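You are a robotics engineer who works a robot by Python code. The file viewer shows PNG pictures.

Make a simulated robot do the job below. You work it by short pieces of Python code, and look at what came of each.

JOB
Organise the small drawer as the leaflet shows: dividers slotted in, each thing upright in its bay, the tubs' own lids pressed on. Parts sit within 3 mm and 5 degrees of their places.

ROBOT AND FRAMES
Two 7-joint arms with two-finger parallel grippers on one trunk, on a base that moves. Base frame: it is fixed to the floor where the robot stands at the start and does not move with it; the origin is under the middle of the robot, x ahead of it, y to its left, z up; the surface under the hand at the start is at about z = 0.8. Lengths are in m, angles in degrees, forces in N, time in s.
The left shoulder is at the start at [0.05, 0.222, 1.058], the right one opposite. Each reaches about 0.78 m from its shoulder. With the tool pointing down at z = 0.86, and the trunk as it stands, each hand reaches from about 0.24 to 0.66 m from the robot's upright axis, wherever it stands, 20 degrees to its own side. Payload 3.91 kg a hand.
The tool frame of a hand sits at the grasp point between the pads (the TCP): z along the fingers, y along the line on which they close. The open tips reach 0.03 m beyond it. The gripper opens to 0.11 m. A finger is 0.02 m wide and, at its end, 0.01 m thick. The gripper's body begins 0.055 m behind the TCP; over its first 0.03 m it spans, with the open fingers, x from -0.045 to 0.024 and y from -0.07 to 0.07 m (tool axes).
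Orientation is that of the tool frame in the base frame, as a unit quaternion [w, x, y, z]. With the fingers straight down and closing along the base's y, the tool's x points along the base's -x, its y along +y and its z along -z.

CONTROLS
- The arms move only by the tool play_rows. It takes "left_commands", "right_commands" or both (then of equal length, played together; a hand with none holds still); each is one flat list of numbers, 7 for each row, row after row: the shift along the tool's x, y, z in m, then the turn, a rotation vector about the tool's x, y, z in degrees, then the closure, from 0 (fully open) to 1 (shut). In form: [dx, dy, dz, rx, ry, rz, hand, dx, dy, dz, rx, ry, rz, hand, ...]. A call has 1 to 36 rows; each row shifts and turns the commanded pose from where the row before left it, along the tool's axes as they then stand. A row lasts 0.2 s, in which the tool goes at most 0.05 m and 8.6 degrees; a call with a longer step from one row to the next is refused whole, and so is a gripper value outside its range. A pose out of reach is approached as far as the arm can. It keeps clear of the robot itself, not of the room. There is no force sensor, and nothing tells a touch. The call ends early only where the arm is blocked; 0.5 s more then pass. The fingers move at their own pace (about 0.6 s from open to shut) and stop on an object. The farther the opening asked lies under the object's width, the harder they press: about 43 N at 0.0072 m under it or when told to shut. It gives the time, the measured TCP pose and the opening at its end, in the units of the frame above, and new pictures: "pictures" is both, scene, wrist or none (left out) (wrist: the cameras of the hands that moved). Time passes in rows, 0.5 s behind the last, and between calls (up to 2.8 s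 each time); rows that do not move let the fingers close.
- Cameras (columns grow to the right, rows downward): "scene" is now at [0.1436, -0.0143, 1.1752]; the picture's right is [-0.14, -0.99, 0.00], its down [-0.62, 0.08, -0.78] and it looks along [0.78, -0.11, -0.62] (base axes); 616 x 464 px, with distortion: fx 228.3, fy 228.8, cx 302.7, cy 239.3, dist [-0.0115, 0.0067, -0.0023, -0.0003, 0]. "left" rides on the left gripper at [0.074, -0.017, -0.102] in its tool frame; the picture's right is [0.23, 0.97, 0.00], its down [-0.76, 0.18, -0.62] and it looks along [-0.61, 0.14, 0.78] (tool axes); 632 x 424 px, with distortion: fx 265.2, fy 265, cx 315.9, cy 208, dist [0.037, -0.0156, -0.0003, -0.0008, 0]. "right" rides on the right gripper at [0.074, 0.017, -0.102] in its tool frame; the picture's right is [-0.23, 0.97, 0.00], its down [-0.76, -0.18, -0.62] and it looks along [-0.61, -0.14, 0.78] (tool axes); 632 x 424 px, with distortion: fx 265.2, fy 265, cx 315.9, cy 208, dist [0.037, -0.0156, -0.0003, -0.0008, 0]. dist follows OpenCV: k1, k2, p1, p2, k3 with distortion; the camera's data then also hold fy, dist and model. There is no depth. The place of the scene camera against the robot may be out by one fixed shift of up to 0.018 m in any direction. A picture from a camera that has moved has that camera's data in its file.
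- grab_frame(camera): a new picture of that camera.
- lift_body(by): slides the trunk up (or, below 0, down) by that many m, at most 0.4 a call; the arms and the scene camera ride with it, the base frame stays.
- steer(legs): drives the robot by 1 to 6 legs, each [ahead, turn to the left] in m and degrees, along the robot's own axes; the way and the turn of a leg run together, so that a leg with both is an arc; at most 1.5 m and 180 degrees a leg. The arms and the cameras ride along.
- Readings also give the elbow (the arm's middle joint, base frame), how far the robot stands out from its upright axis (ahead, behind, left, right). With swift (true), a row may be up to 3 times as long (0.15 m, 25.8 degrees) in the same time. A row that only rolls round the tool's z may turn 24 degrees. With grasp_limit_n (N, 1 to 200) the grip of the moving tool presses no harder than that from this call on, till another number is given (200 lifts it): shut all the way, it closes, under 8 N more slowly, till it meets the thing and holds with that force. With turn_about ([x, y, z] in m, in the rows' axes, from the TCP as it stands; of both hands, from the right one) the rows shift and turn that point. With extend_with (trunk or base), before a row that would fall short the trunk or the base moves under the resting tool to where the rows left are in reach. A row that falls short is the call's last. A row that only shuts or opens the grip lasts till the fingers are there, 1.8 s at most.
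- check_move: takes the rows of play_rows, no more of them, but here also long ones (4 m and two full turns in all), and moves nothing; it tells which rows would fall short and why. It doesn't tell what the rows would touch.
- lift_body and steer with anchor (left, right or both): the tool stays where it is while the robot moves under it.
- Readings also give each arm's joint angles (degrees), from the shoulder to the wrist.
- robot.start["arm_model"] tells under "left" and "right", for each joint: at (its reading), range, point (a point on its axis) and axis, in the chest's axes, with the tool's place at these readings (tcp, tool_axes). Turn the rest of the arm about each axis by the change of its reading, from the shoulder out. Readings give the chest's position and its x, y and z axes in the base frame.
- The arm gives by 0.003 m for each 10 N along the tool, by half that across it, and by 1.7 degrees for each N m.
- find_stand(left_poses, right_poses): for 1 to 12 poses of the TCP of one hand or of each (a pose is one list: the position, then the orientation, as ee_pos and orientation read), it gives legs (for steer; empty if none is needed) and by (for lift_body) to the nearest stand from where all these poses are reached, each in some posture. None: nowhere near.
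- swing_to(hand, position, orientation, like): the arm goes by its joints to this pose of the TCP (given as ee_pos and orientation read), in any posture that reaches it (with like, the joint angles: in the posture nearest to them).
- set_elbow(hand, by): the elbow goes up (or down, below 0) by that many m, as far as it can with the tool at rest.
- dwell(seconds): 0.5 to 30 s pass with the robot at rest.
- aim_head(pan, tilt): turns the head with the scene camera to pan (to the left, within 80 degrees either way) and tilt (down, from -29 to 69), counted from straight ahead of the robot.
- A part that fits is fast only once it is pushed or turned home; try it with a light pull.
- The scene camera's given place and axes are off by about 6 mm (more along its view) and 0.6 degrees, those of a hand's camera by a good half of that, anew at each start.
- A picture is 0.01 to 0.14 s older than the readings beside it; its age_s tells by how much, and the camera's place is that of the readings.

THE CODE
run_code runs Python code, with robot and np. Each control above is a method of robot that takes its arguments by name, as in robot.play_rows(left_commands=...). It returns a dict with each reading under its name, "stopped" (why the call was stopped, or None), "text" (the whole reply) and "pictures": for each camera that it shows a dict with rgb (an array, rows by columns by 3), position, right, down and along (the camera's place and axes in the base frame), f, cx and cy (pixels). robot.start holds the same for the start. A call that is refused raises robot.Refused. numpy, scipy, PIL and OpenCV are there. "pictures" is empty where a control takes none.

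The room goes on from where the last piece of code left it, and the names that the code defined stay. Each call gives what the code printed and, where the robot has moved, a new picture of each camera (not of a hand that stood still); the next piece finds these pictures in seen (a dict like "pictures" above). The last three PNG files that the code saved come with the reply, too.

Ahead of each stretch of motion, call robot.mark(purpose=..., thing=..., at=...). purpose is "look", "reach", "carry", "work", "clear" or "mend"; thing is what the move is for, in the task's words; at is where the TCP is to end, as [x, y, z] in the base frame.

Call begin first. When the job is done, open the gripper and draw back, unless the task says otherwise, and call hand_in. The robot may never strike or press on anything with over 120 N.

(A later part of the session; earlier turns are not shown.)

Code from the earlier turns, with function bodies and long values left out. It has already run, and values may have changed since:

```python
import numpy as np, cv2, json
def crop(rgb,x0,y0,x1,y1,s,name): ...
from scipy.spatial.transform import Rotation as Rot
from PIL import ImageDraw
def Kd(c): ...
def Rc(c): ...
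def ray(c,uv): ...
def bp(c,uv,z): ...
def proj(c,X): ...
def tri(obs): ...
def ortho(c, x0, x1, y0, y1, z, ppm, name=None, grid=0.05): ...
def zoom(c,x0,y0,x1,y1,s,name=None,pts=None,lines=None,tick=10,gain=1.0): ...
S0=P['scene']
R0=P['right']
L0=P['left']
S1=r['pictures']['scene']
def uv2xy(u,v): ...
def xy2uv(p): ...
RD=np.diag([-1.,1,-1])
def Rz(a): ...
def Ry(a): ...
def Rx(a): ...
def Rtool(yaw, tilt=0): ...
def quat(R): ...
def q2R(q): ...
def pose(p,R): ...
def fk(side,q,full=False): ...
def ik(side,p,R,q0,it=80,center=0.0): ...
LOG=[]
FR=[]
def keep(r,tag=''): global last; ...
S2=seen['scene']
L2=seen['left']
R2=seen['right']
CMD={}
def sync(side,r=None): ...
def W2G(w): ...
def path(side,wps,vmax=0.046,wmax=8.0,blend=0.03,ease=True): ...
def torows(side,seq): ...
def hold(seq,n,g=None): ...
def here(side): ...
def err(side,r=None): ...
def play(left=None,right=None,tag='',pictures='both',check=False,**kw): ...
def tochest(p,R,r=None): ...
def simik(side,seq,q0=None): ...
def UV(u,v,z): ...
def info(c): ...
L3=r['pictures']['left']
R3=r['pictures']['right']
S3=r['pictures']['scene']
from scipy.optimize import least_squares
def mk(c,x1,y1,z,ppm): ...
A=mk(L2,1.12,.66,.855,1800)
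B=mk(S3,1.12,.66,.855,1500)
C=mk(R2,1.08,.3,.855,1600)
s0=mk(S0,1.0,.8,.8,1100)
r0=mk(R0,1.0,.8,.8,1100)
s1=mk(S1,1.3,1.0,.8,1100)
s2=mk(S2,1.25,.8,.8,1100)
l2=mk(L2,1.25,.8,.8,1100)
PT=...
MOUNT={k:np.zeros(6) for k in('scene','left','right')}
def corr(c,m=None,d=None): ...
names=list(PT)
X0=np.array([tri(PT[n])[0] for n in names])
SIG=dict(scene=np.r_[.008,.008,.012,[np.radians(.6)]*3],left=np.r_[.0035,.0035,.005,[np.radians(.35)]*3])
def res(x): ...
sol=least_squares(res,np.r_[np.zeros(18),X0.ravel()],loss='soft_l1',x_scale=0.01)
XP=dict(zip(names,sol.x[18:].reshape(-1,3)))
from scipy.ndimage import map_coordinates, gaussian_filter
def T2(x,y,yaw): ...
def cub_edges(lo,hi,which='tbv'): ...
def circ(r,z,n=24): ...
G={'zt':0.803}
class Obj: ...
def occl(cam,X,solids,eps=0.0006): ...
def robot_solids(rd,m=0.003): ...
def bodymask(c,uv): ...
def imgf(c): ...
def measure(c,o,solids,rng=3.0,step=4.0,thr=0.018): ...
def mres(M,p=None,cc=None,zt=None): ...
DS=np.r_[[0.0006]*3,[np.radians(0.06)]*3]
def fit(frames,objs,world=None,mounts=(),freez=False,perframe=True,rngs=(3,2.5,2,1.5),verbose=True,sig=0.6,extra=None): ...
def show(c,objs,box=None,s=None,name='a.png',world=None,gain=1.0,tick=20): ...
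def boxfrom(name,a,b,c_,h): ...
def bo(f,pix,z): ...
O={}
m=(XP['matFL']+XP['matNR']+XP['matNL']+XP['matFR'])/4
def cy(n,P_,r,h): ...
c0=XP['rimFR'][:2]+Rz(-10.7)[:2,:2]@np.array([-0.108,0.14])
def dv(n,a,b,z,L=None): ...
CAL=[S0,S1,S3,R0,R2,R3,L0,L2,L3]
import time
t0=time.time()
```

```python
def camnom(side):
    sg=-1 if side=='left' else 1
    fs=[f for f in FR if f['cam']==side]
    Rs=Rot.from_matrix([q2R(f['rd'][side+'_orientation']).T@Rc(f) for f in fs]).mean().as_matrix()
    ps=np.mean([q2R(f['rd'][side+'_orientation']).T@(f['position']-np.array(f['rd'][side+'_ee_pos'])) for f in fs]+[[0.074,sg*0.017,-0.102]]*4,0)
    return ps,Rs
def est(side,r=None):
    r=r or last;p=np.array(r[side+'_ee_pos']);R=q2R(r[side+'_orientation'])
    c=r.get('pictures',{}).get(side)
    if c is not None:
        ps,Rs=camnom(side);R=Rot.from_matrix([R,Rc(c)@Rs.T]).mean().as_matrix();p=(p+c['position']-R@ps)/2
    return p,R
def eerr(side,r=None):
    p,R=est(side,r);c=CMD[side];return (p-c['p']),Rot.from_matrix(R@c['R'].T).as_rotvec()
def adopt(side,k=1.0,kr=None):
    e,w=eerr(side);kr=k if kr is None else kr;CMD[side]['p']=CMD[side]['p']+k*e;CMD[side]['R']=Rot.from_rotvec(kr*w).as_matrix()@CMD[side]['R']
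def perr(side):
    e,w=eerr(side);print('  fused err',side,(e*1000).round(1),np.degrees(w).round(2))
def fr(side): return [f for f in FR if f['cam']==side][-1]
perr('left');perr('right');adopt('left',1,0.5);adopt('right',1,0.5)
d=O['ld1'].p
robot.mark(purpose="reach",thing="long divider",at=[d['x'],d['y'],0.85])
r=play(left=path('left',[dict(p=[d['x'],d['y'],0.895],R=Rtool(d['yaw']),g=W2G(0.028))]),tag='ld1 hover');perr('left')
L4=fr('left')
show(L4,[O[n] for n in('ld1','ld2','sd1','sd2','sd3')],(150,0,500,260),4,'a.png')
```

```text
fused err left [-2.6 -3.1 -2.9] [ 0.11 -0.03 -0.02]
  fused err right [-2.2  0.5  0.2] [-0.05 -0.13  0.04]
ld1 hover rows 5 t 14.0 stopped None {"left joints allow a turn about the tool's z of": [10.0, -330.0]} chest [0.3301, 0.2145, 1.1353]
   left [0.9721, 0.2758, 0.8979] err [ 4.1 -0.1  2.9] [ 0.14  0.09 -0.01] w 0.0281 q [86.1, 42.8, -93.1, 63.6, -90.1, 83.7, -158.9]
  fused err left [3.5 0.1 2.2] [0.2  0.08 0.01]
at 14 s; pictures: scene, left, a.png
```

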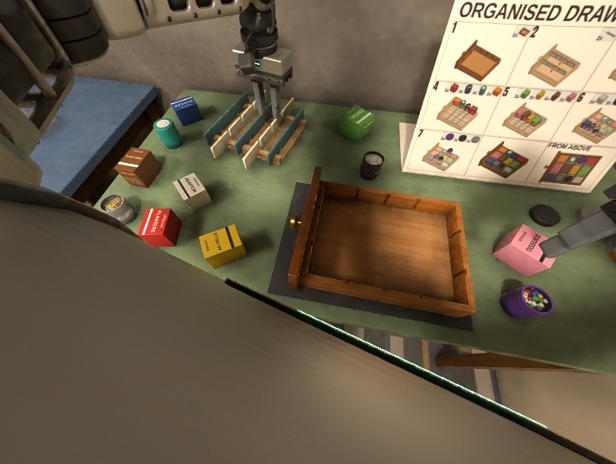

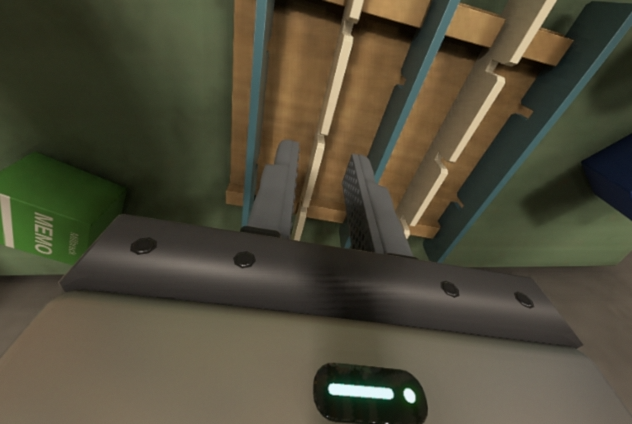

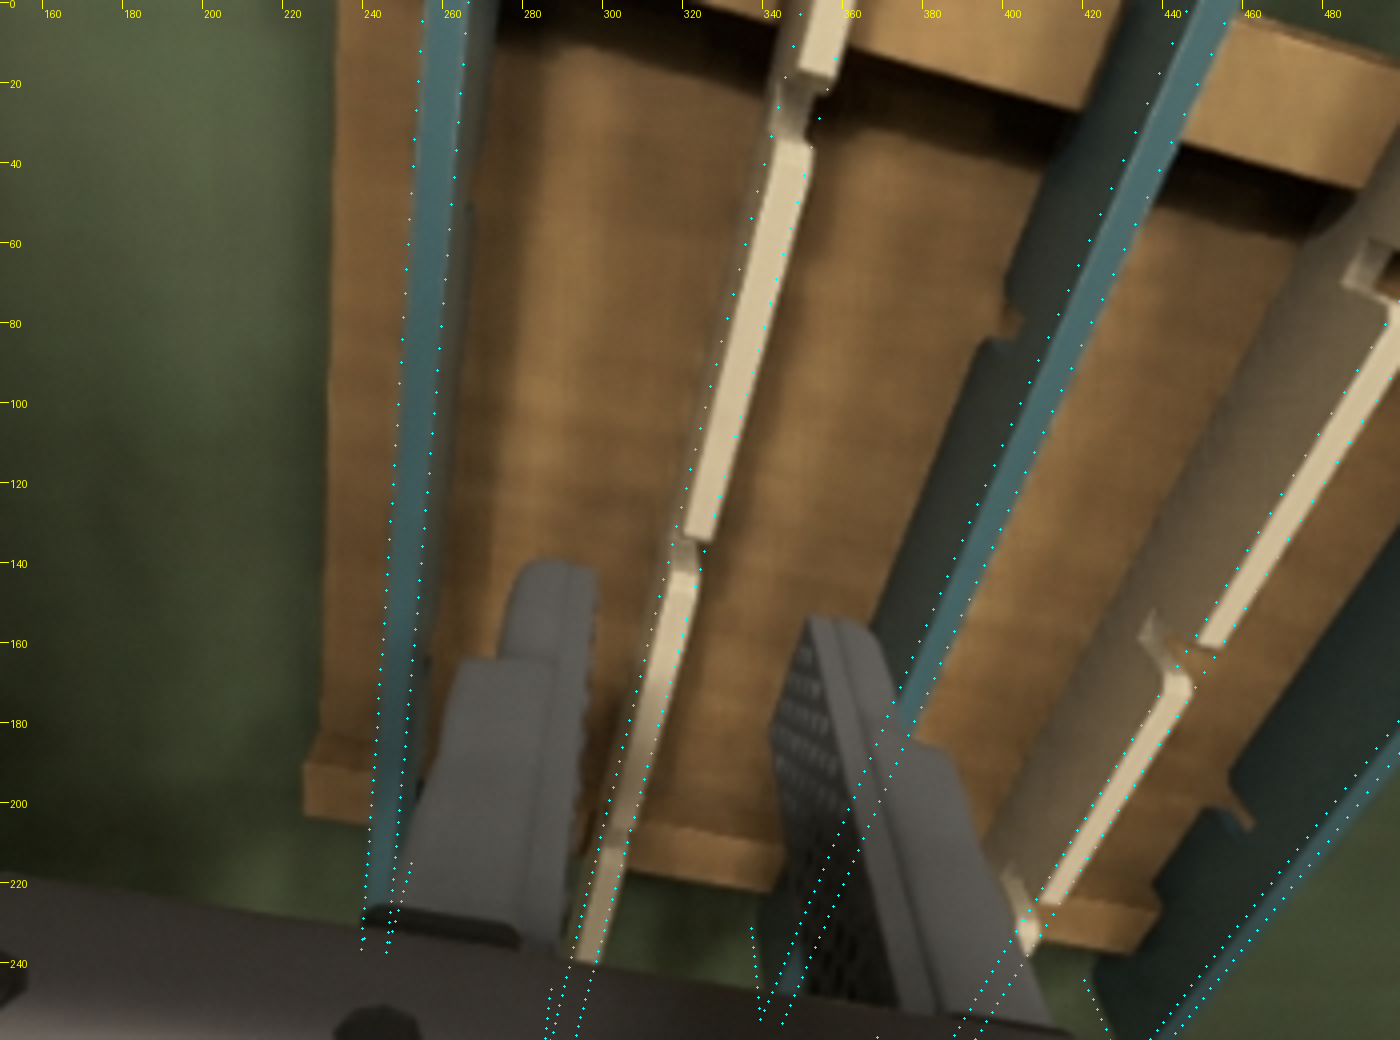

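```python
_geo0=Obj.geo
def _geo(s,p=None,cam=None,zt=None):
    E,So=_geo0(s,p,cam,zt);p=p or s.p
    if s.kind=='div' and 'pit' in p:
        R,t=s.frame(p);th=p['t'];z=p['zt'];L=p['L'];m=p['mo']/2;xs=[-L/2]+[k*p['pit']+e*m for k in(-1,0,1) for e in(-1,1)]+[L/2];E=[]
        for i in range(0,8,2):
            E+=cub_edges((xs[i],-th/2,z-p['h']),(xs[i+1],th/2,z),'t')
        E+=cub_edges((-L/2,-th/2,z-p['h']),(L/2,th/2,z),'v')
        E=np.array(E,float)@R.T+t
    return E,So
Obj.geo=_geo
for n in('ld1','ld2'):O[n].p.update(pit=0.061,mo=0.008,t=0.0043);O[n].prior.update(t=(0.004,0.0005),L=(0.270,0.001),pit=(0.061,0.001),mo=(0.008,0.002))
for n in('sd1','sd2','sd3'):O[n].p.update(t=0.0043);O[n].prior.update(t=(0.004,0.0005),L=(0.205,0.001));O[n].p['zt']=0.8385
DV=[O[n] for n in('ld1','ld2','sd1','sd2','sd3')]
L4['ds']=1.0
fit([L4],[O['ld1'],O['ld2']],world=list(O.values()),rngs=(3,3),verbose=False)
CAL=[S0,S1,S3,R0,R2,R3,L0,L2,L3,L4]
Ms=fit(CAL,list(O.values()),mounts=('scene','left','right'),freez=True,rngs=(3,2,1.5))
for c in CAL:print(c['cam'],(c['d'][:3]*1000).round(1),np.degrees(c['d'][3:]).round(2))
show(L4,DV,(230,0,560,260),4.3,'a.png')
```

```text
scene [ 2.3 10.8 -4.7] [0.45 0.03 0.27] sd [1.1 1.1 1.3]
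left [-4.6  1.2 -2.2] [-0.06 -0.04  0.3 ] sd [1.  1.2 1.2]
right [ 1.   0.4 -0.9] [ 0.15  0.16 -0.16] sd [0.9 1.2 1.3]
zt 0.8022 0.0013
white x=759.2(1.1) y=434.2(1.1) yaw=-143.44(0.58) lx=59.7(0.8) ly=47.8(0.4) h=44.6(0.9) n 129 med 0.14
brown x=829.6(1.2) y=572.6(1.2) yaw=-13.17(0.39) lx=67.8(0.4) ly=47.5(0.5) h=52.8(0.4) n 237 med 0.16
red x=668.0(1.1) y=476.6(1.1) yaw=1.73(0.63) lx=59.3(0.7) ly=46.9(0.5) h=49.1(0.5) n 166 med 0.1
pink x=616.3(0.8) y=-226.3(0.8) yaw=-45.95(0.26) lx=60.2(0.3) ly=67.8(0.3) h=45.7(0.3) n 409 med 0.16
yellow x=625.2(0.9) y=343.8(1.0) yaw=114.24(0.62) lx=66.9(0.6) ly=48.0(0.6) h=50.6(0.6) n 141 med 0.17
orange x=610.6(0.9) y=-443.0(1.0) yaw=-99.34(0.64) lx=59.4(0.7) ly=47.8(0.5) h=43.1(0.6) n 155 med 0.18
green x=990.5(1.3) y=50.2(1.0) yaw=-44.77(0.99) lx=58.6(1.4) ly=69.6(1.0) h=48.1(0.7) n 148 med 0.26
blue x=1051.2(1.3) y=518.1(1.2) yaw=-56.80(0.61) lx=59.7(0.6) ly=47.8(1.0) h=43.9(0.7) n 131 med 0.11
mat x=642.7(0.8) y=58.9(0.8) yaw=-10.69(0.09) lx=270.4(0.4) ly=359.8(0.5) n 466 med 0.18
teal x=945.9(1.2) y=536.8(1.2) r=23.0(0.2) h=55.5(0.6) n 176 med 0.26
plid x=488.7(0.9) y=-427.1(1.0) r=26.6(0.2) h=9.3(0.6) n 129 med 0.21
klid x=708.2(0.9) y=-326.9(0.9) r=26.8(0.2) h=8.4(0.5) n 220 med 0.2
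glid x=700.0(1.1) y=-427.1(1.3) r=26.6(0.4) h=9.4(1.1) n 100 med 0.22
ptub x=518.8(0.8) y=-179.6(0.8) r=23.1(0.2) h=47.5(0.4) rt=20.0(0.1) n 264 med 0.27
ktub x=836.7(0.8) y=34.2(0.9) r=22.7(0.3) h=47.8(0.4) rt=21.8(0.2) n 235 med 0.23
gtub x=714.6(1.1) y=577.6(1.2) r=22.7(0.3) h=45.6(0.6) rt=21.7(0.3) n 153 med 0.29
drawer x=635.7(0.8) y=40.6(0.8) yaw=-12.02(0.08) b=99.4(0.2) a=132.0(0.2) w=10.6(0.1) zr=847.2(1.3) zf=811.5(1.3) fw=119.3(0.3) f0=10.5(0.3) f1=24.2(0.4) fz=876.6(1.3) n 1888 med 0.2
ld1 x=967.9(1.0) y=276.3(1.0) yaw=-24.61(0.11) L=269.9(0.8) t=5.0(0.1) zt=839.9(1.4) pit=60.6(0.5) mo=9.4(0.8) n 308 med 0.15
ld2 x=1004.6(1.1) y=357.5(1.1) yaw=-24.70(0.13) L=269.7(0.9) t=4.9(0.1) zt=839.7(1.4) pit=61.0(0.6) mo=7.5(0.5) n 278 med 0.16
sd1 x=949.4(1.1) y=235.7(1.0) yaw=-24.60(0.14) L=205.0(0.8) t=5.0(0.2) zt=838.2(1.3) n 259 med 0.2
sd2 x=987.0(1.2) y=317.0(1.0) yaw=-24.59(0.15) L=204.9(0.9) t=4.8(0.2) zt=838.6(1.5) n 200 med 0.13
sd3 x=1024.0(1.3) y=398.3(1.1) yaw=-24.62(0.17) L=204.9(1.0) t=4.8(0.2) zt=838.9(1.4) n 198 med 0.15
scene [ 0.   0.1 -0.1] [-0.02 -0.    0.01]
scene [ 0.1  0.3 -0.2] [ 0.02 -0.    0.02]
scene [-0.1 -0.4  0.3] [ 0.    0.01 -0.03]
right [ 0.1  1.  -0.1] [-0.04  0.01  0.02]
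right [-0.  -0.6 -0.1] [ 0.05  0.01 -0.06]
right [-0.1 -0.3  0.2] [-0.   -0.01  0.04]
left [ 0.1 -0.1  0. ] [0.01 0.01 0.03]
left [-0.1  0.3 -0.2] [-0.01 -0.05 -0.01]
left [ 0.1 -0.2 -0. ] [0.01 0.04 0.01]
left [-0.2  0.1  0.1] [-0.01 -0.   -0.02]
at 14 s; pictures: a.png
```

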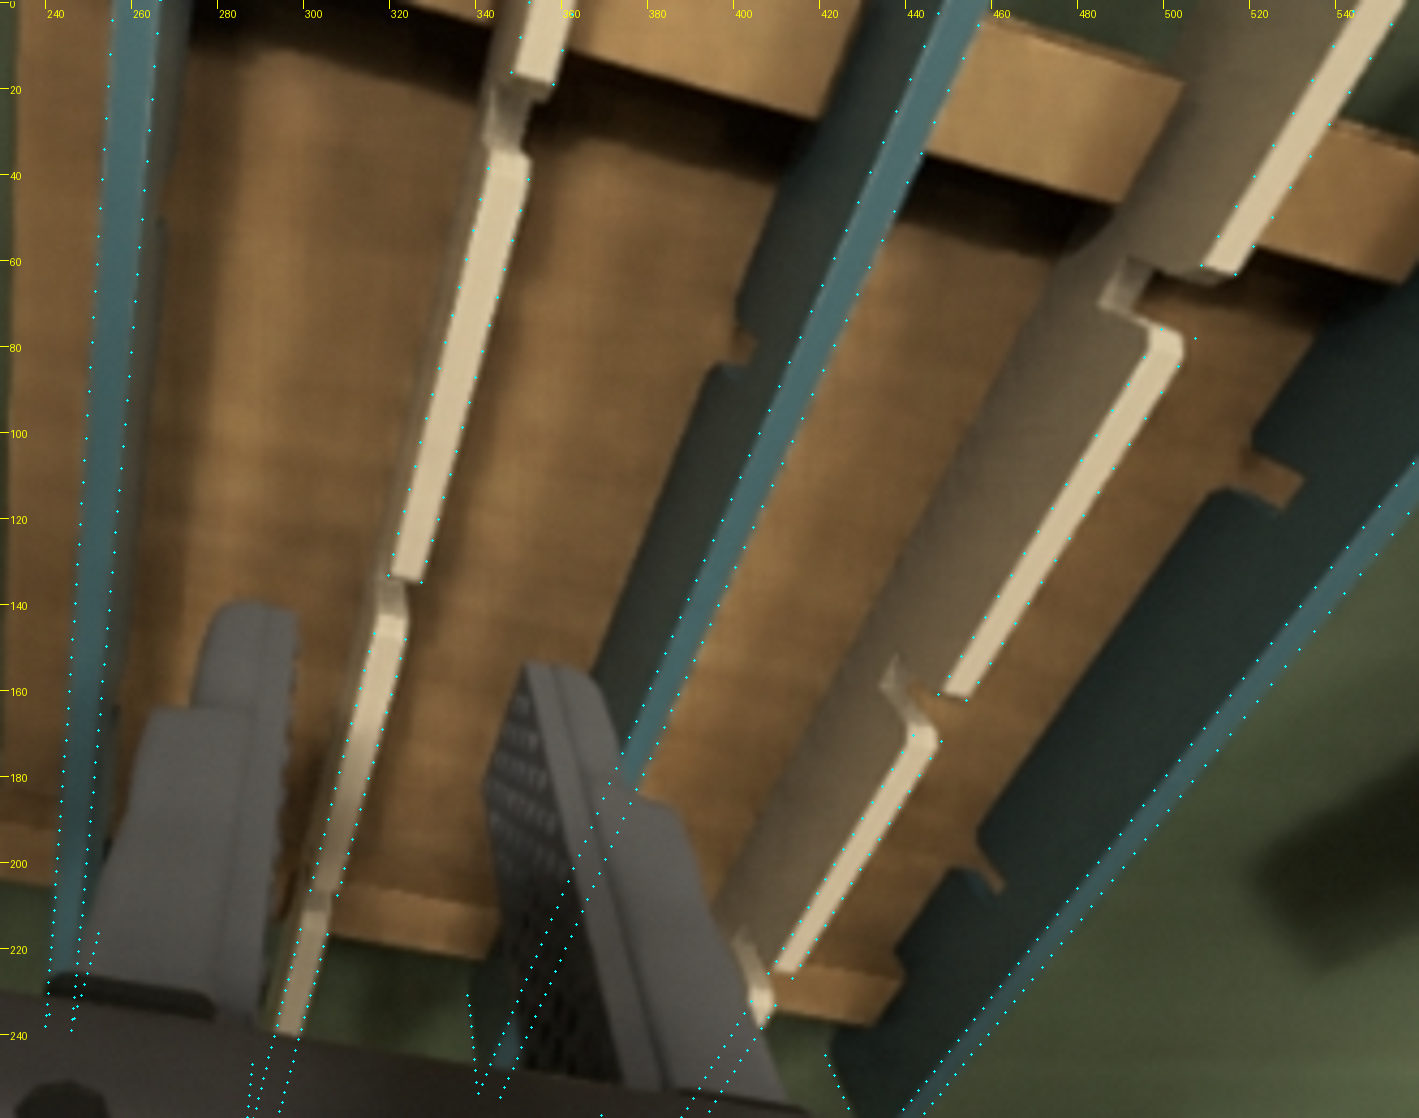

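```python
adopt('left',1,0.5)
d=O['ld1'].p
s=path('left',[dict(p=[d['x'],d['y'],0.851],R=Rtool(d['yaw']),v=0.022)])
s=s+[(s[-1][0],s[-1][1],1.0)]
r=play(left=s,tag='ld1 grip');perr('left')
L5=fr('left')
show(L5,DV,(200,0,560,260),4,'a.png')
```

```text
ld1 grip rows 5 t 15.7 stopped None {"left joints allow a turn about the tool's z of": [10.0, -330.0]} chest [0.3301, 0.2146, 1.1353]
   left [0.9687, 0.2763, 0.8535] err [0.8 0.  2.5] [-0.27 -0.18 -0.1 ] w 0.0039 q [81.5, 42.5, -93.6, 62.9, -91.2, 78.4, -159.0]
  fused err left [0.6 0.8 1.8] [-0.27 -0.15 -0.09]
at 16 s; pictures: scene, left, a.png
```

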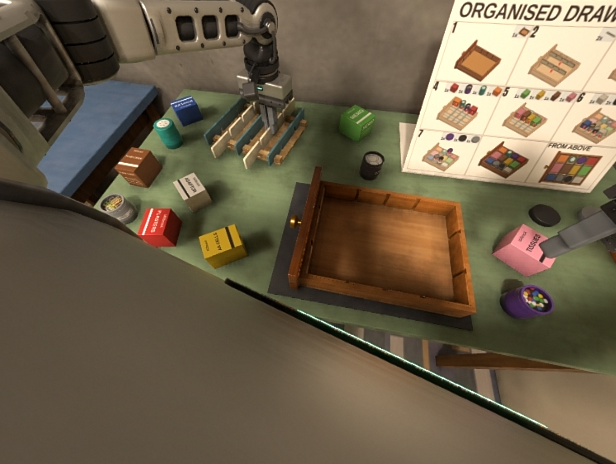

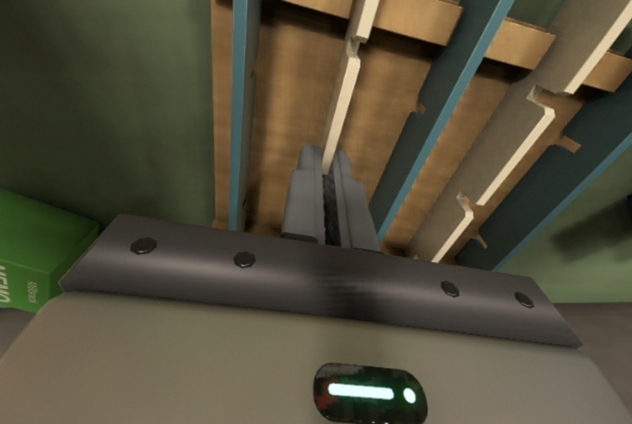

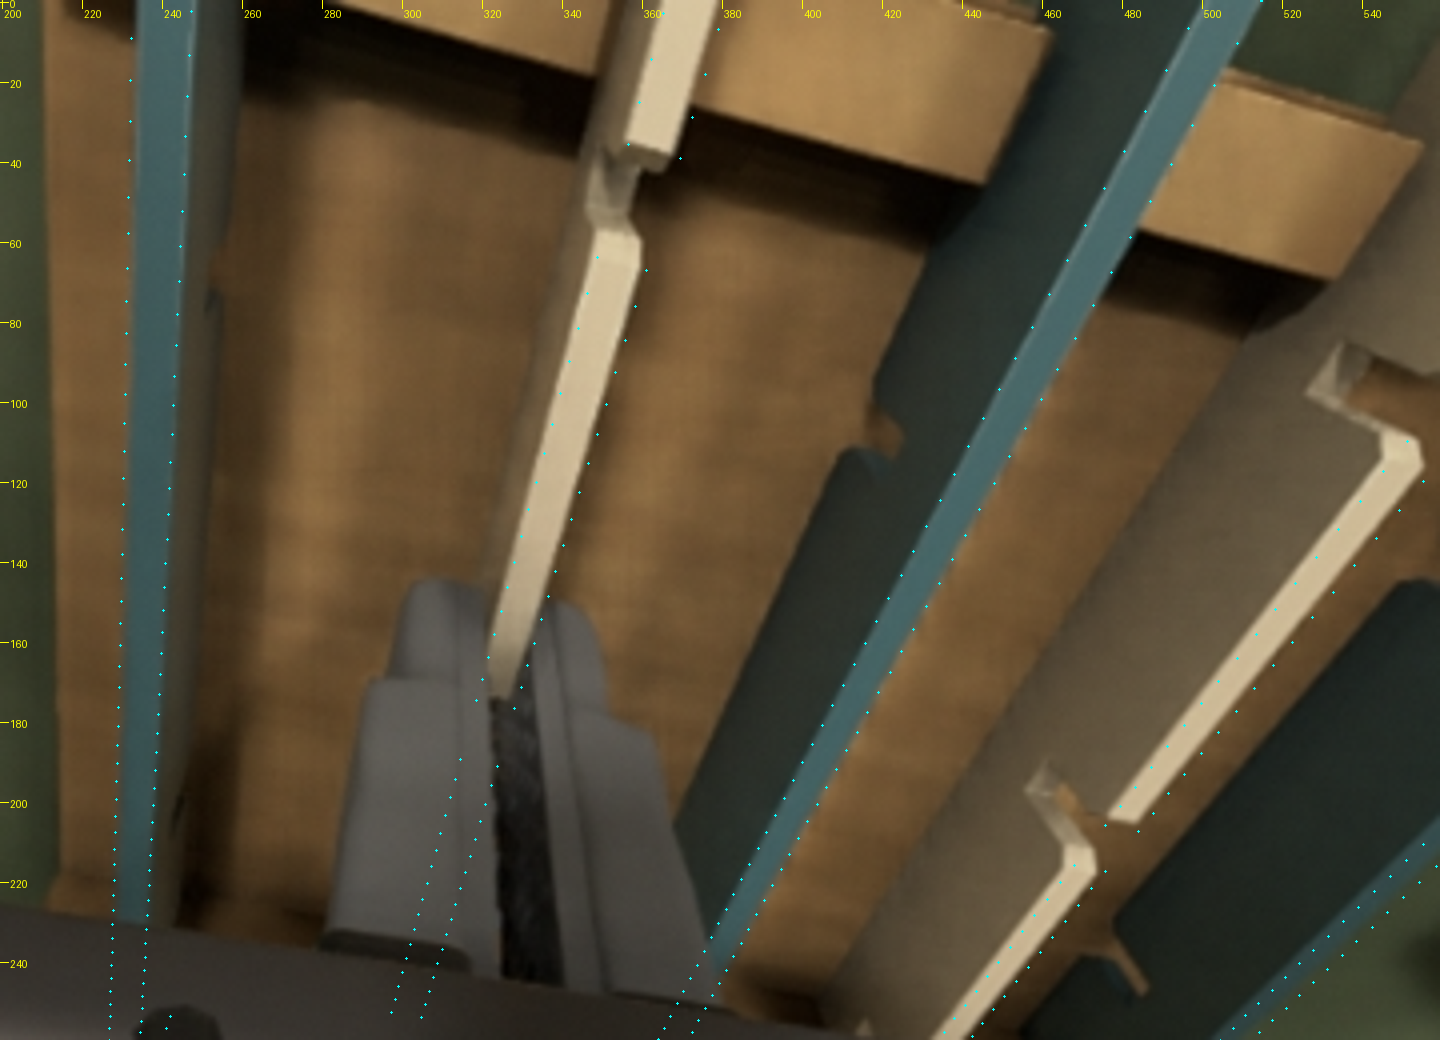

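```python
def DP(u,v,z):
    d=O['drawer'].p;return np.r_[np.array([d['x'],d['y']])+Rz(d['yaw'])[:2,:2]@np.array([u,v]),z]
def DY(): return O['drawer'].p['yaw']
p=CMD['left']['p']
s=path('left',[dict(p=p+[0,0,0.035],v=0.02),dict(p=p+[-0.005,0,0.10]),dict(p=DP(0.045,0.02,0.975),R=Rtool(22))])
play(left=s,check=True)
robot.mark(purpose="carry",thing="long divider",at=list(DP(0.0405,0,0.856)))
r=play(left=s,tag='ld1 way');perr('left')
L6=fr('left')
show(L6,[O['drawer'],O['mat']],(0,0,632,270),2.4,'a.png',gain=1.3)
```

```text
12 rows: every row is in reach
ld1 way rows 12 t 19.0 stopped None {"left joints allow a turn about the tool's z of": [120.0, -220.0]} chest [0.3307, 0.214, 1.138]
   left [0.6827, 0.051, 0.978] err [-1.1  0.2  3. ] [-0.38  0.16 -0.21] w 0.0039 q [95.9, 16.7, -91.0, 101.0, -84.4, 89.3, -49.1]
  fused err left [-1.1  1.7  2.8] [-0.29  0.15 -0.25]
at 19 s; pictures: scene, left, a.png
```

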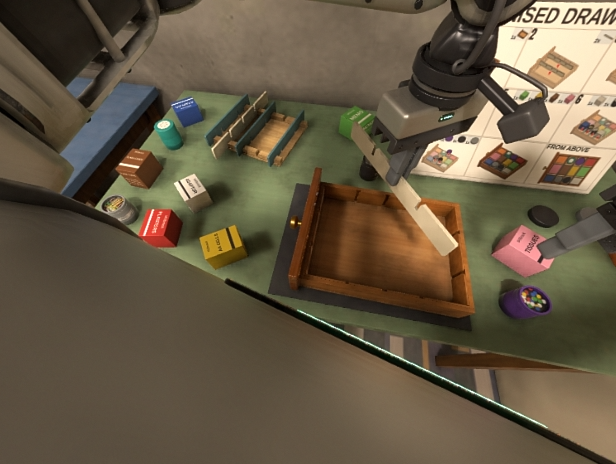

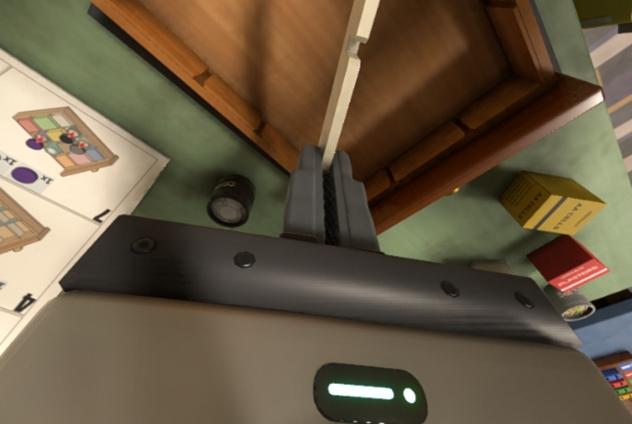

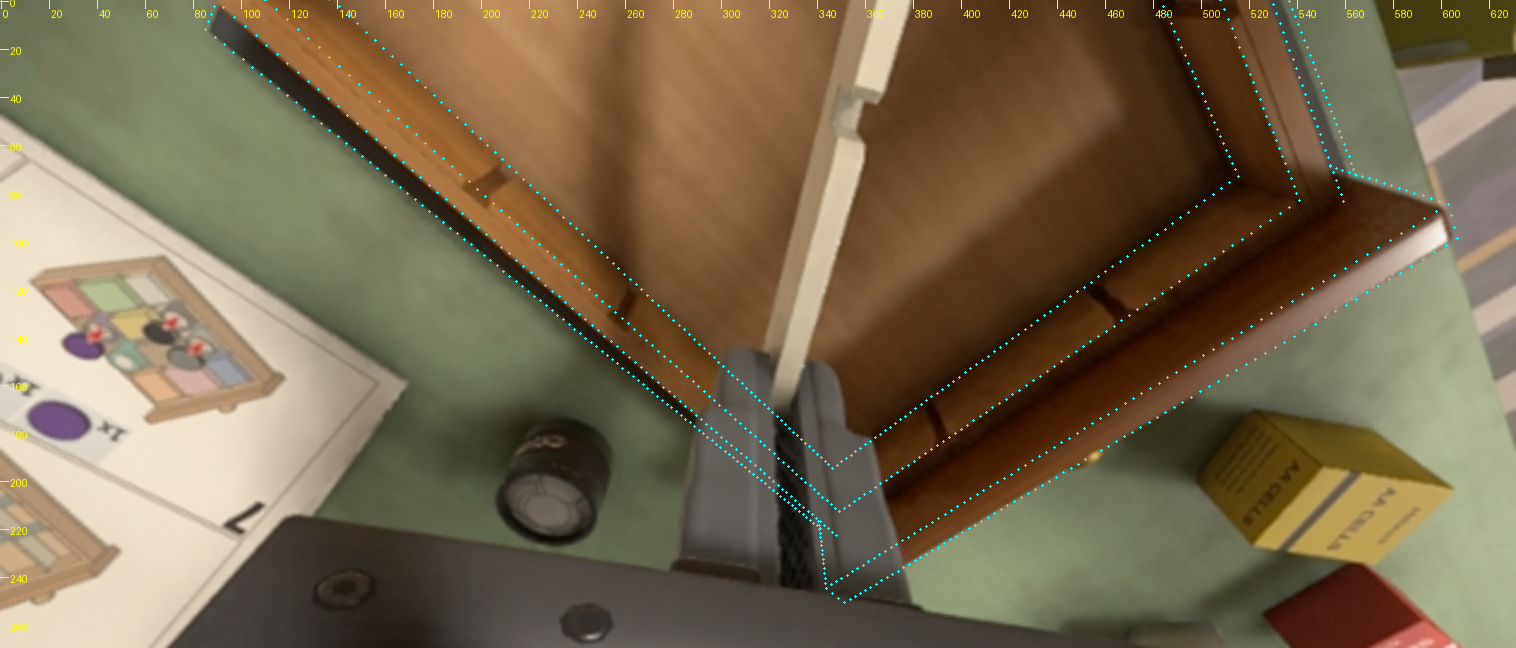

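```python
_geo1=Obj.geo
def _geo2(s,p=None,cam=None,zt=None):
    E,So=_geo1(s,p,cam,zt);p=p or s.p
    if s.kind=='drawer' and 'sw' in p:
        R,t=s.frame(p);X=[];z0,z1=p['zf']+0.001,p['zr']-0.004
        for e in(-1,1):
            for sg in(-1,1):
                for k in(-1,1): X.append([(k*p['pl']+e*p['sw']/2+p['ou'],sg*p['a'],z) for z in(z0,z1)])
                for k in(-1,0,1): X.append([(sg*p['b'],k*p['ps']+e*p['sw']/2+p['ov'],z) for z in(z0,z1)])
        E=np.concatenate([E,np.array(X)@R.T+t])
    return E,So
Obj.geo=_geo2
O['drawer'].p.update(pl=0.0405,ps=0.061,sw=0.006,ou=0.,ov=0.);O['drawer'].prior.update(ou=(0,0.001),ov=(0,0.001))
def held(name,side,L,long,top=0.013,h=0.032,r=None):
    p,R=est(side,r);Rw=R@RD.T;e=Rot.from_matrix(Rw).as_euler('ZYX',degrees=True);c=p+R@[0,0,top]
    o=Obj(name,'div',x=c[0],y=c[1],z=c[2],yaw=e[0],pitch=e[1],roll=e[2],L=L,t=0.005,h=h,zt=0.)
    o.T=lambda p:(Rot.from_euler('ZYX',[p['yaw'],p['pitch'],p['roll']],degrees=True).as_matrix(),np.array([p['x'],p['y'],p['z']]))
    o.fixed={'zt','t','L','h'};o.prior['roll']=(e[2],0.3);o.which='tvb'
    if long:o.p.update(pit=0.061,mo=0.0095);o.fixed|={'pit','mo'}
    return o
_geo3=Obj.geo
def _geo4(s,p=None,cam=None,zt=None):
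    E,So=_geo3(s,p,cam,zt);p=p or s.p
    if s.kind=='div' and 'pit' in p and 'b' in s.__dict__.get('which',''):
        R,t=s.frame(p);E=np.concatenate([E,np.array(cub_edges((-p['L']/2,-p['t']/2,p['zt']-p['h']),(p['L']/2,p['t']/2,p['zt']),'b'))@R.T+t])
    return E,So
Obj.geo=_geo4
S6=fr('scene');S6['mask']=S3['mask']
H=held('h','left',0.27,True)
W0=list(O.values())
for c in CAL:c['world']=W0
L6['world']=[o for o in W0 if o.name!='ld1']+[H];L5['world']=W0
fit([L6],[O['drawer']],rngs=(3,),verbose=False)
CAL+=[L6]
Ms=fit(CAL,W0,mounts=('scene','left','right'),freez=True,rngs=(3,2,1.5))
for c in CAL:print(c['cam'],(c['d'][:3]*1000).round(1),np.degrees(c['d'][3:]).round(2))
S6['world']=L6['world'];H.fixed-={'h'}
fit([S6,L6],[H],perframe=False,rngs=(4,3,2,1.5))
def intool(H,side,r=None):
    p,R=est(side,r);Rh,th=H.frame(H.p);print('in tool: top centre',(R.T@(th-p)*1000).round(1),'rot',np.degrees(Rot.from_matrix(R.T@Rh@RD).as_rotvec()).round(2))
intool(H,'left')
show(S6,[H],None,None,'a.png');show(L6,[O['drawer'],H],(150,0,570,260),3.5,'b.png',gain=1.4)
```

```text
scene [ 2.  10.7 -4.9] [0.44 0.02 0.27] sd [1.  1.1 1.3]
left [-4.5  0.9 -2.7] [-0.1   0.01  0.3 ] sd [0.8 1.1 1.1]
right [ 1.3  0.5 -1.1] [ 0.18  0.16 -0.17] sd [0.9 1.1 1.3]
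zt 0.8022 0.0013
white x=758.8(1.0) y=434.5(1.0) yaw=-143.41(0.58) lx=59.8(0.8) ly=47.8(0.4) h=44.9(0.9) n 132 med 0.14
brown x=829.3(1.0) y=573.1(1.0) yaw=-13.11(0.40) lx=67.7(0.4) ly=47.5(0.5) h=52.9(0.4) n 237 med 0.14
red x=667.8(0.9) y=477.0(0.9) yaw=1.54(0.58) lx=59.0(0.6) ly=47.0(0.4) h=49.3(0.5) n 183 med 0.11
pink x=616.2(0.7) y=-225.9(0.7) yaw=-45.94(0.26) lx=60.2(0.3) ly=67.8(0.3) h=45.8(0.3) n 409 med 0.16
yellow x=625.1(0.8) y=344.2(0.8) yaw=113.72(0.34) lx=66.9(0.4) ly=47.6(0.3) h=50.6(0.4) n 238 med 0.17
orange x=610.5(0.8) y=-442.7(1.0) yaw=-99.33(0.64) lx=59.4(0.7) ly=47.8(0.5) h=43.1(0.6) n 155 med 0.19
green x=990.8(1.0) y=50.4(0.8) yaw=-44.31(0.95) lx=59.4(1.2) ly=69.8(1.0) h=47.8(0.7) n 159 med 0.23
blue x=1051.2(1.1) y=518.9(1.0) yaw=-56.71(0.61) lx=59.6(0.6) ly=47.9(0.9) h=43.9(0.6) n 131 med 0.1
mat x=642.6(0.6) y=59.2(0.7) yaw=-10.72(0.08) lx=270.0(0.4) ly=359.8(0.5) n 497 med 0.16
teal x=945.7(1.1) y=537.4(1.0) r=23.0(0.2) h=55.6(0.6) n 176 med 0.25
plid x=488.6(0.8) y=-426.8(0.9) r=26.6(0.2) h=9.4(0.6) n 129 med 0.2
klid x=708.1(0.8) y=-326.6(0.8) r=26.8(0.2) h=8.4(0.5) n 220 med 0.19
glid x=699.9(1.1) y=-426.8(1.3) r=26.6(0.4) h=9.4(1.1) n 100 med 0.22
ptub x=518.6(0.7) y=-179.2(0.7) r=23.1(0.2) h=47.5(0.4) rt=20.1(0.1) n 267 med 0.27
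ktub x=836.8(0.7) y=34.5(0.7) r=22.9(0.2) h=47.8(0.4) rt=21.8(0.2) n 267 med 0.23
gtub x=714.3(1.0) y=578.0(1.1) r=22.6(0.3) h=45.7(0.6) rt=21.6(0.3) n 152 med 0.29
drawer x=635.5(0.6) y=41.2(0.7) yaw=-12.03(0.07) b=99.3(0.2) a=132.1(0.2) w=10.7(0.1) zr=847.4(1.3) zf=811.6(1.3) fw=119.2(0.2) f0=10.4(0.3) f1=23.7(0.3) fz=876.8(1.3) pl=40.6(0.2) ps=61.0(0.3) sw=5.4(0.3) ou=-0.2(0.2) ov=-0.0(0.3) n 2267 med 0.21
ld1 x=967.7(0.8) y=276.7(0.8) yaw=-24.58(0.11) L=269.9(0.8) t=5.0(0.1) zt=840.1(1.4) pit=60.6(0.5) mo=9.4(0.8) n 308 med 0.14
ld2 x=1004.6(1.0) y=357.8(0.9) yaw=-24.66(0.12) L=269.6(0.9) t=4.9(0.1) zt=839.9(1.4) pit=61.3(0.6) mo=7.5(0.5) n 280 med 0.16
sd1 x=949.1(1.0) y=236.1(0.8) yaw=-24.59(0.14) L=205.0(0.8) t=5.0(0.2) zt=838.3(1.3) n 262 med 0.2
sd2 x=986.7(1.1) y=317.4(0.8) yaw=-24.55(0.14) L=204.9(0.9) t=4.8(0.2) zt=838.7(1.4) n 203 med 0.14
sd3 x=1023.7(1.2) y=398.8(1.0) yaw=-24.56(0.16) L=204.9(1.0) t=4.9(0.2) zt=839.2(1.4) n 201 med 0.15
scene [ 0.   0.1 -0.1] [-0.02  0.    0.02]
scene [ 0.1  0.2 -0.2] [ 0.03 -0.01  0.02]
scene [-0.1 -0.3  0.3] [ 0.    0.01 -0.03]
right [ 0.2  1.  -0.1] [-0.05  0.01  0.02]
right [-0.1 -0.7 -0.1] [ 0.05  0.01 -0.07]
right [-0.  -0.3  0.2] [ 0.   -0.01  0.04]
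left [ 0.1 -0.1  0. ] [0.01 0.01 0.03]
left [-0.1  0.2 -0. ] [-0.   -0.08 -0.01]
left [ 0.1 -0.2  0. ] [0.01 0.03 0.02]
left [-0.2  0.2  0.2] [-0.01 -0.01 -0.01]
left [-0.   0.  -0.3] [-0.01  0.04 -0.02]
h x=683.5(0.2) y=53.0(0.1) z=963.5(0.4) yaw=21.85(0.15) pitch=0.52(0.28) roll=-0.35(0.22) h=31.7(0.6) n 151 med 0.09
in tool: top centre [-0.9  0.3 14.3] rot [ 0.14  0.27 -0.1 ]
at 19 s; pictures: a.png, b.png
```

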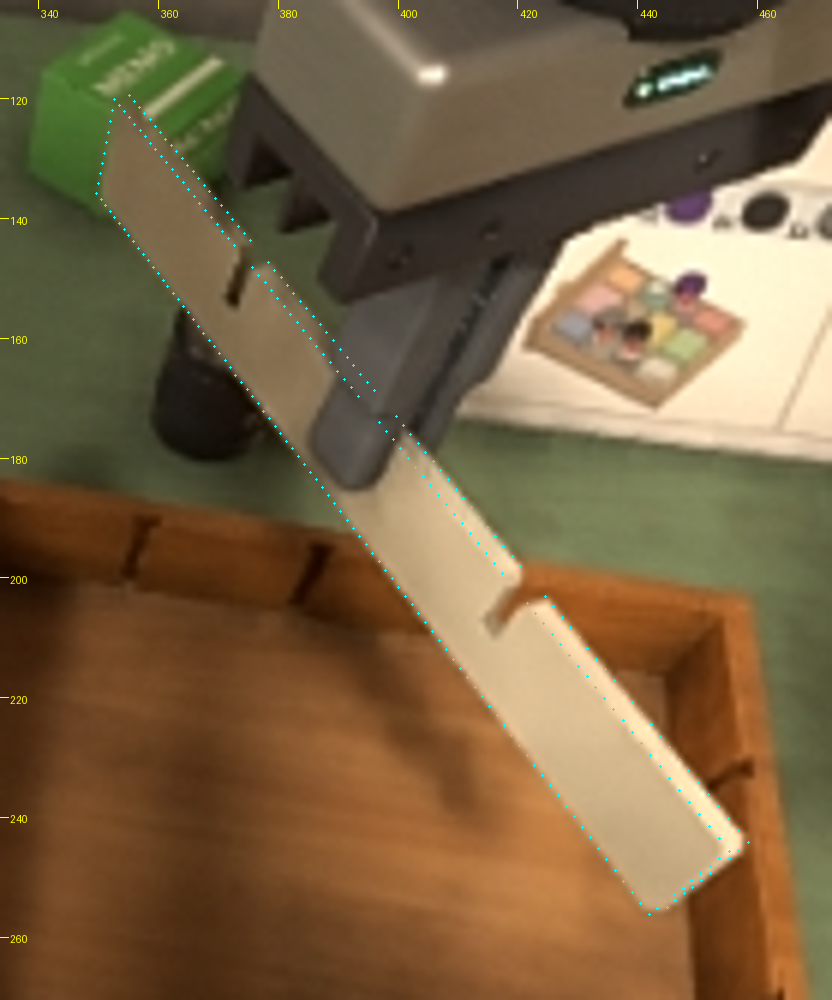

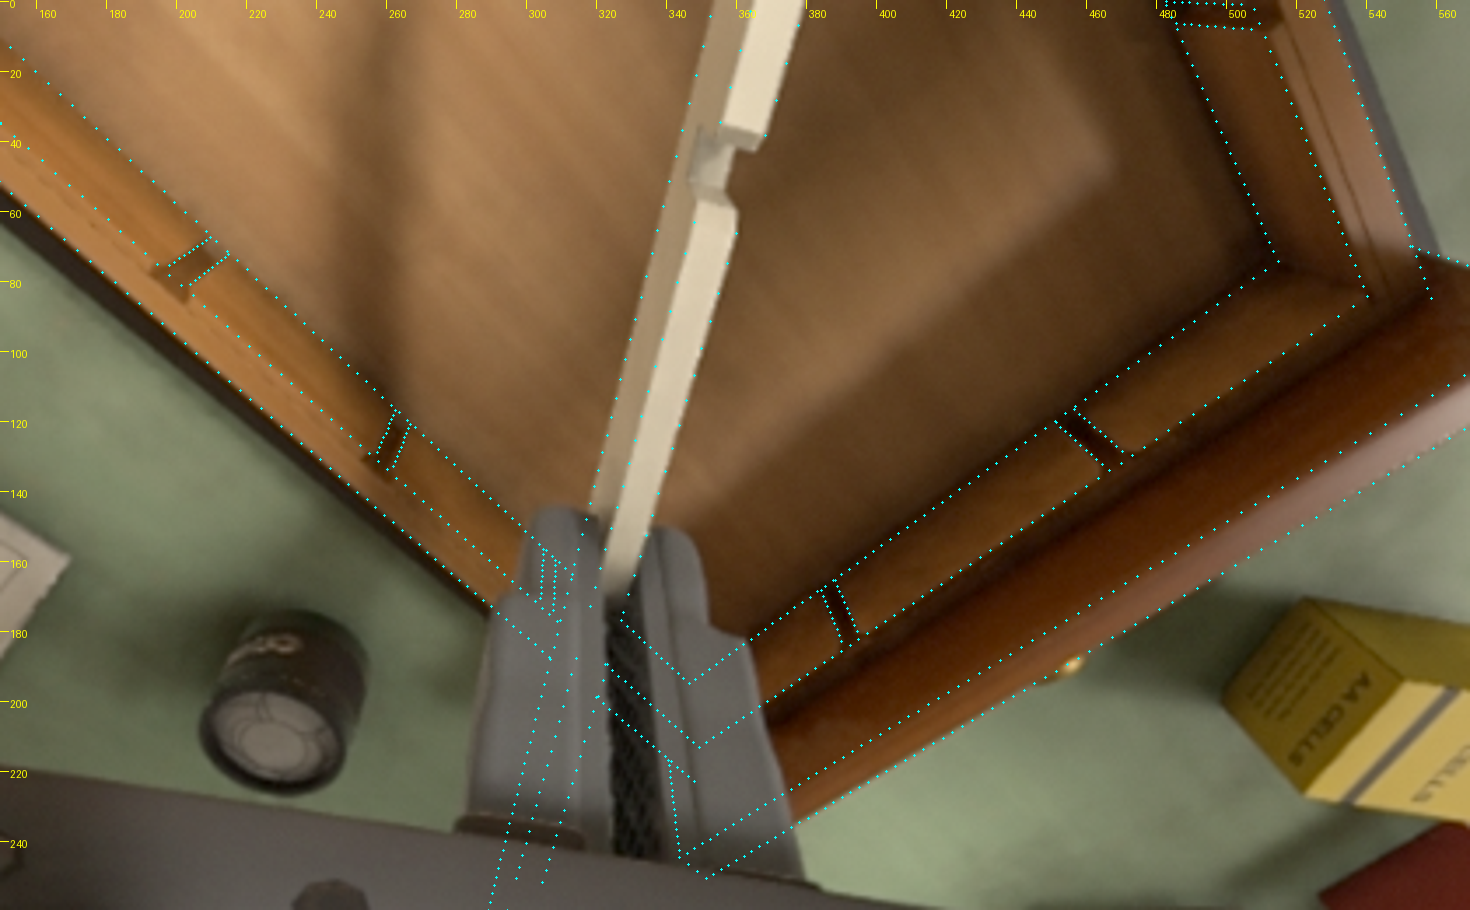

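```python
def inhand(H,side,r=None):
    p,R=est(side,r);Rh,th=H.frame(H.p);return R.T@Rh,R.T@(th-p)
def toolfor(Rh,th,IH):
    R=Rh@IH[0].T;return th-R@IH[1],R
adopt('left',0.8,0.6)
IH=(RD.copy(),np.array([-0.0009,0.0002,0.0143]))
p,R=toolfor(Rz(DY()+90),DP(0.0405,0,0.8474+0.032+0.007),IH)
s=path('left',[dict(p=p+[0,0,0.025],R=R),dict(p=p,v=0.015)])
s=hold(s,1)
r=play(left=s,tag='ld1 above');perr('left')
keep(dict(r,pictures=robot.grab_frame(camera='right')['pictures']),'obs')
Lh,Sh,Rh_=fr('left'),fr('scene'),fr('right');Sh['mask']=S3['mask']
H=held('h','left',0.27,True,top=0.0143)
D=O['drawer']
def relfit(frames,H,others=(),verbose=True):
    Wd=[O['drawer'],O['mat'],H]+list(others)
    for c in frames:c['world']=Wd
    sv={o.name:set(o.fixed) for o in Wd}
    for o in Wd:
        if o is not H:o.fixed=set(o.p)
    Ms=fit(frames,Wd,rngs=(3,2,1.5),verbose=False)
    for o in Wd:o.fixed=sv[o.name]
    Rh,th=H.frame(H.p);Rd,td=O['drawer'].frame(O['drawer'].p);q=Rd.T@(th-td)
    if verbose:print('held in drawer frame: u,v,ztop',(q*1000).round(1),'yaw',round(H.p['yaw']-DY(),2),'pitch',round(H.p.get('pitch',0),2),'roll',round(H.p.get('roll',0),2),[(c['cam'],(c['d'][:3]*1000).round(1).tolist()) for c in frames])
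    return q
relfit([Lh,Sh,Rh_],H);intool(H,'left')
show(Sh,[D,H],(290,150,490,320),7,'a.png',gain=1.3);show(Rh_,[D,H],(330,40,632,250),4.6,'b.png',gain=1.5)
```

```text
ld1 above rows 11 t 21.4 stopped None {"left joints allow a turn about the tool's z of": [180.0, -160.0]} chest [0.3306, 0.2139, 1.138]
   left [0.6747, 0.033, 0.9011] err [-0.4  1.2  0.4] [0.   0.   0.01] w 0.0039 q [88.9, 11.9, -97.6, 96.9, -92.0, 82.3, 8.1]
  fused err left [-0.4  1.1  0.9] [-0.1   0.03  0.02]
held in drawer frame: u,v,ztop [ 40.    1.3 884.6] yaw 90.14 pitch 0.43 roll -0.05 [('left', [0.7, 0.5, 0.6]), ('scene', [0.2, -0.2, 0.3]), ('right', [-0.1, -0.1, 0.1])]
in tool: top centre [-1.1  0.  16.5] rot [ 0.05  0.43 -0.13]
at 21 s; pictures: scene, left, a.png, b.png
```

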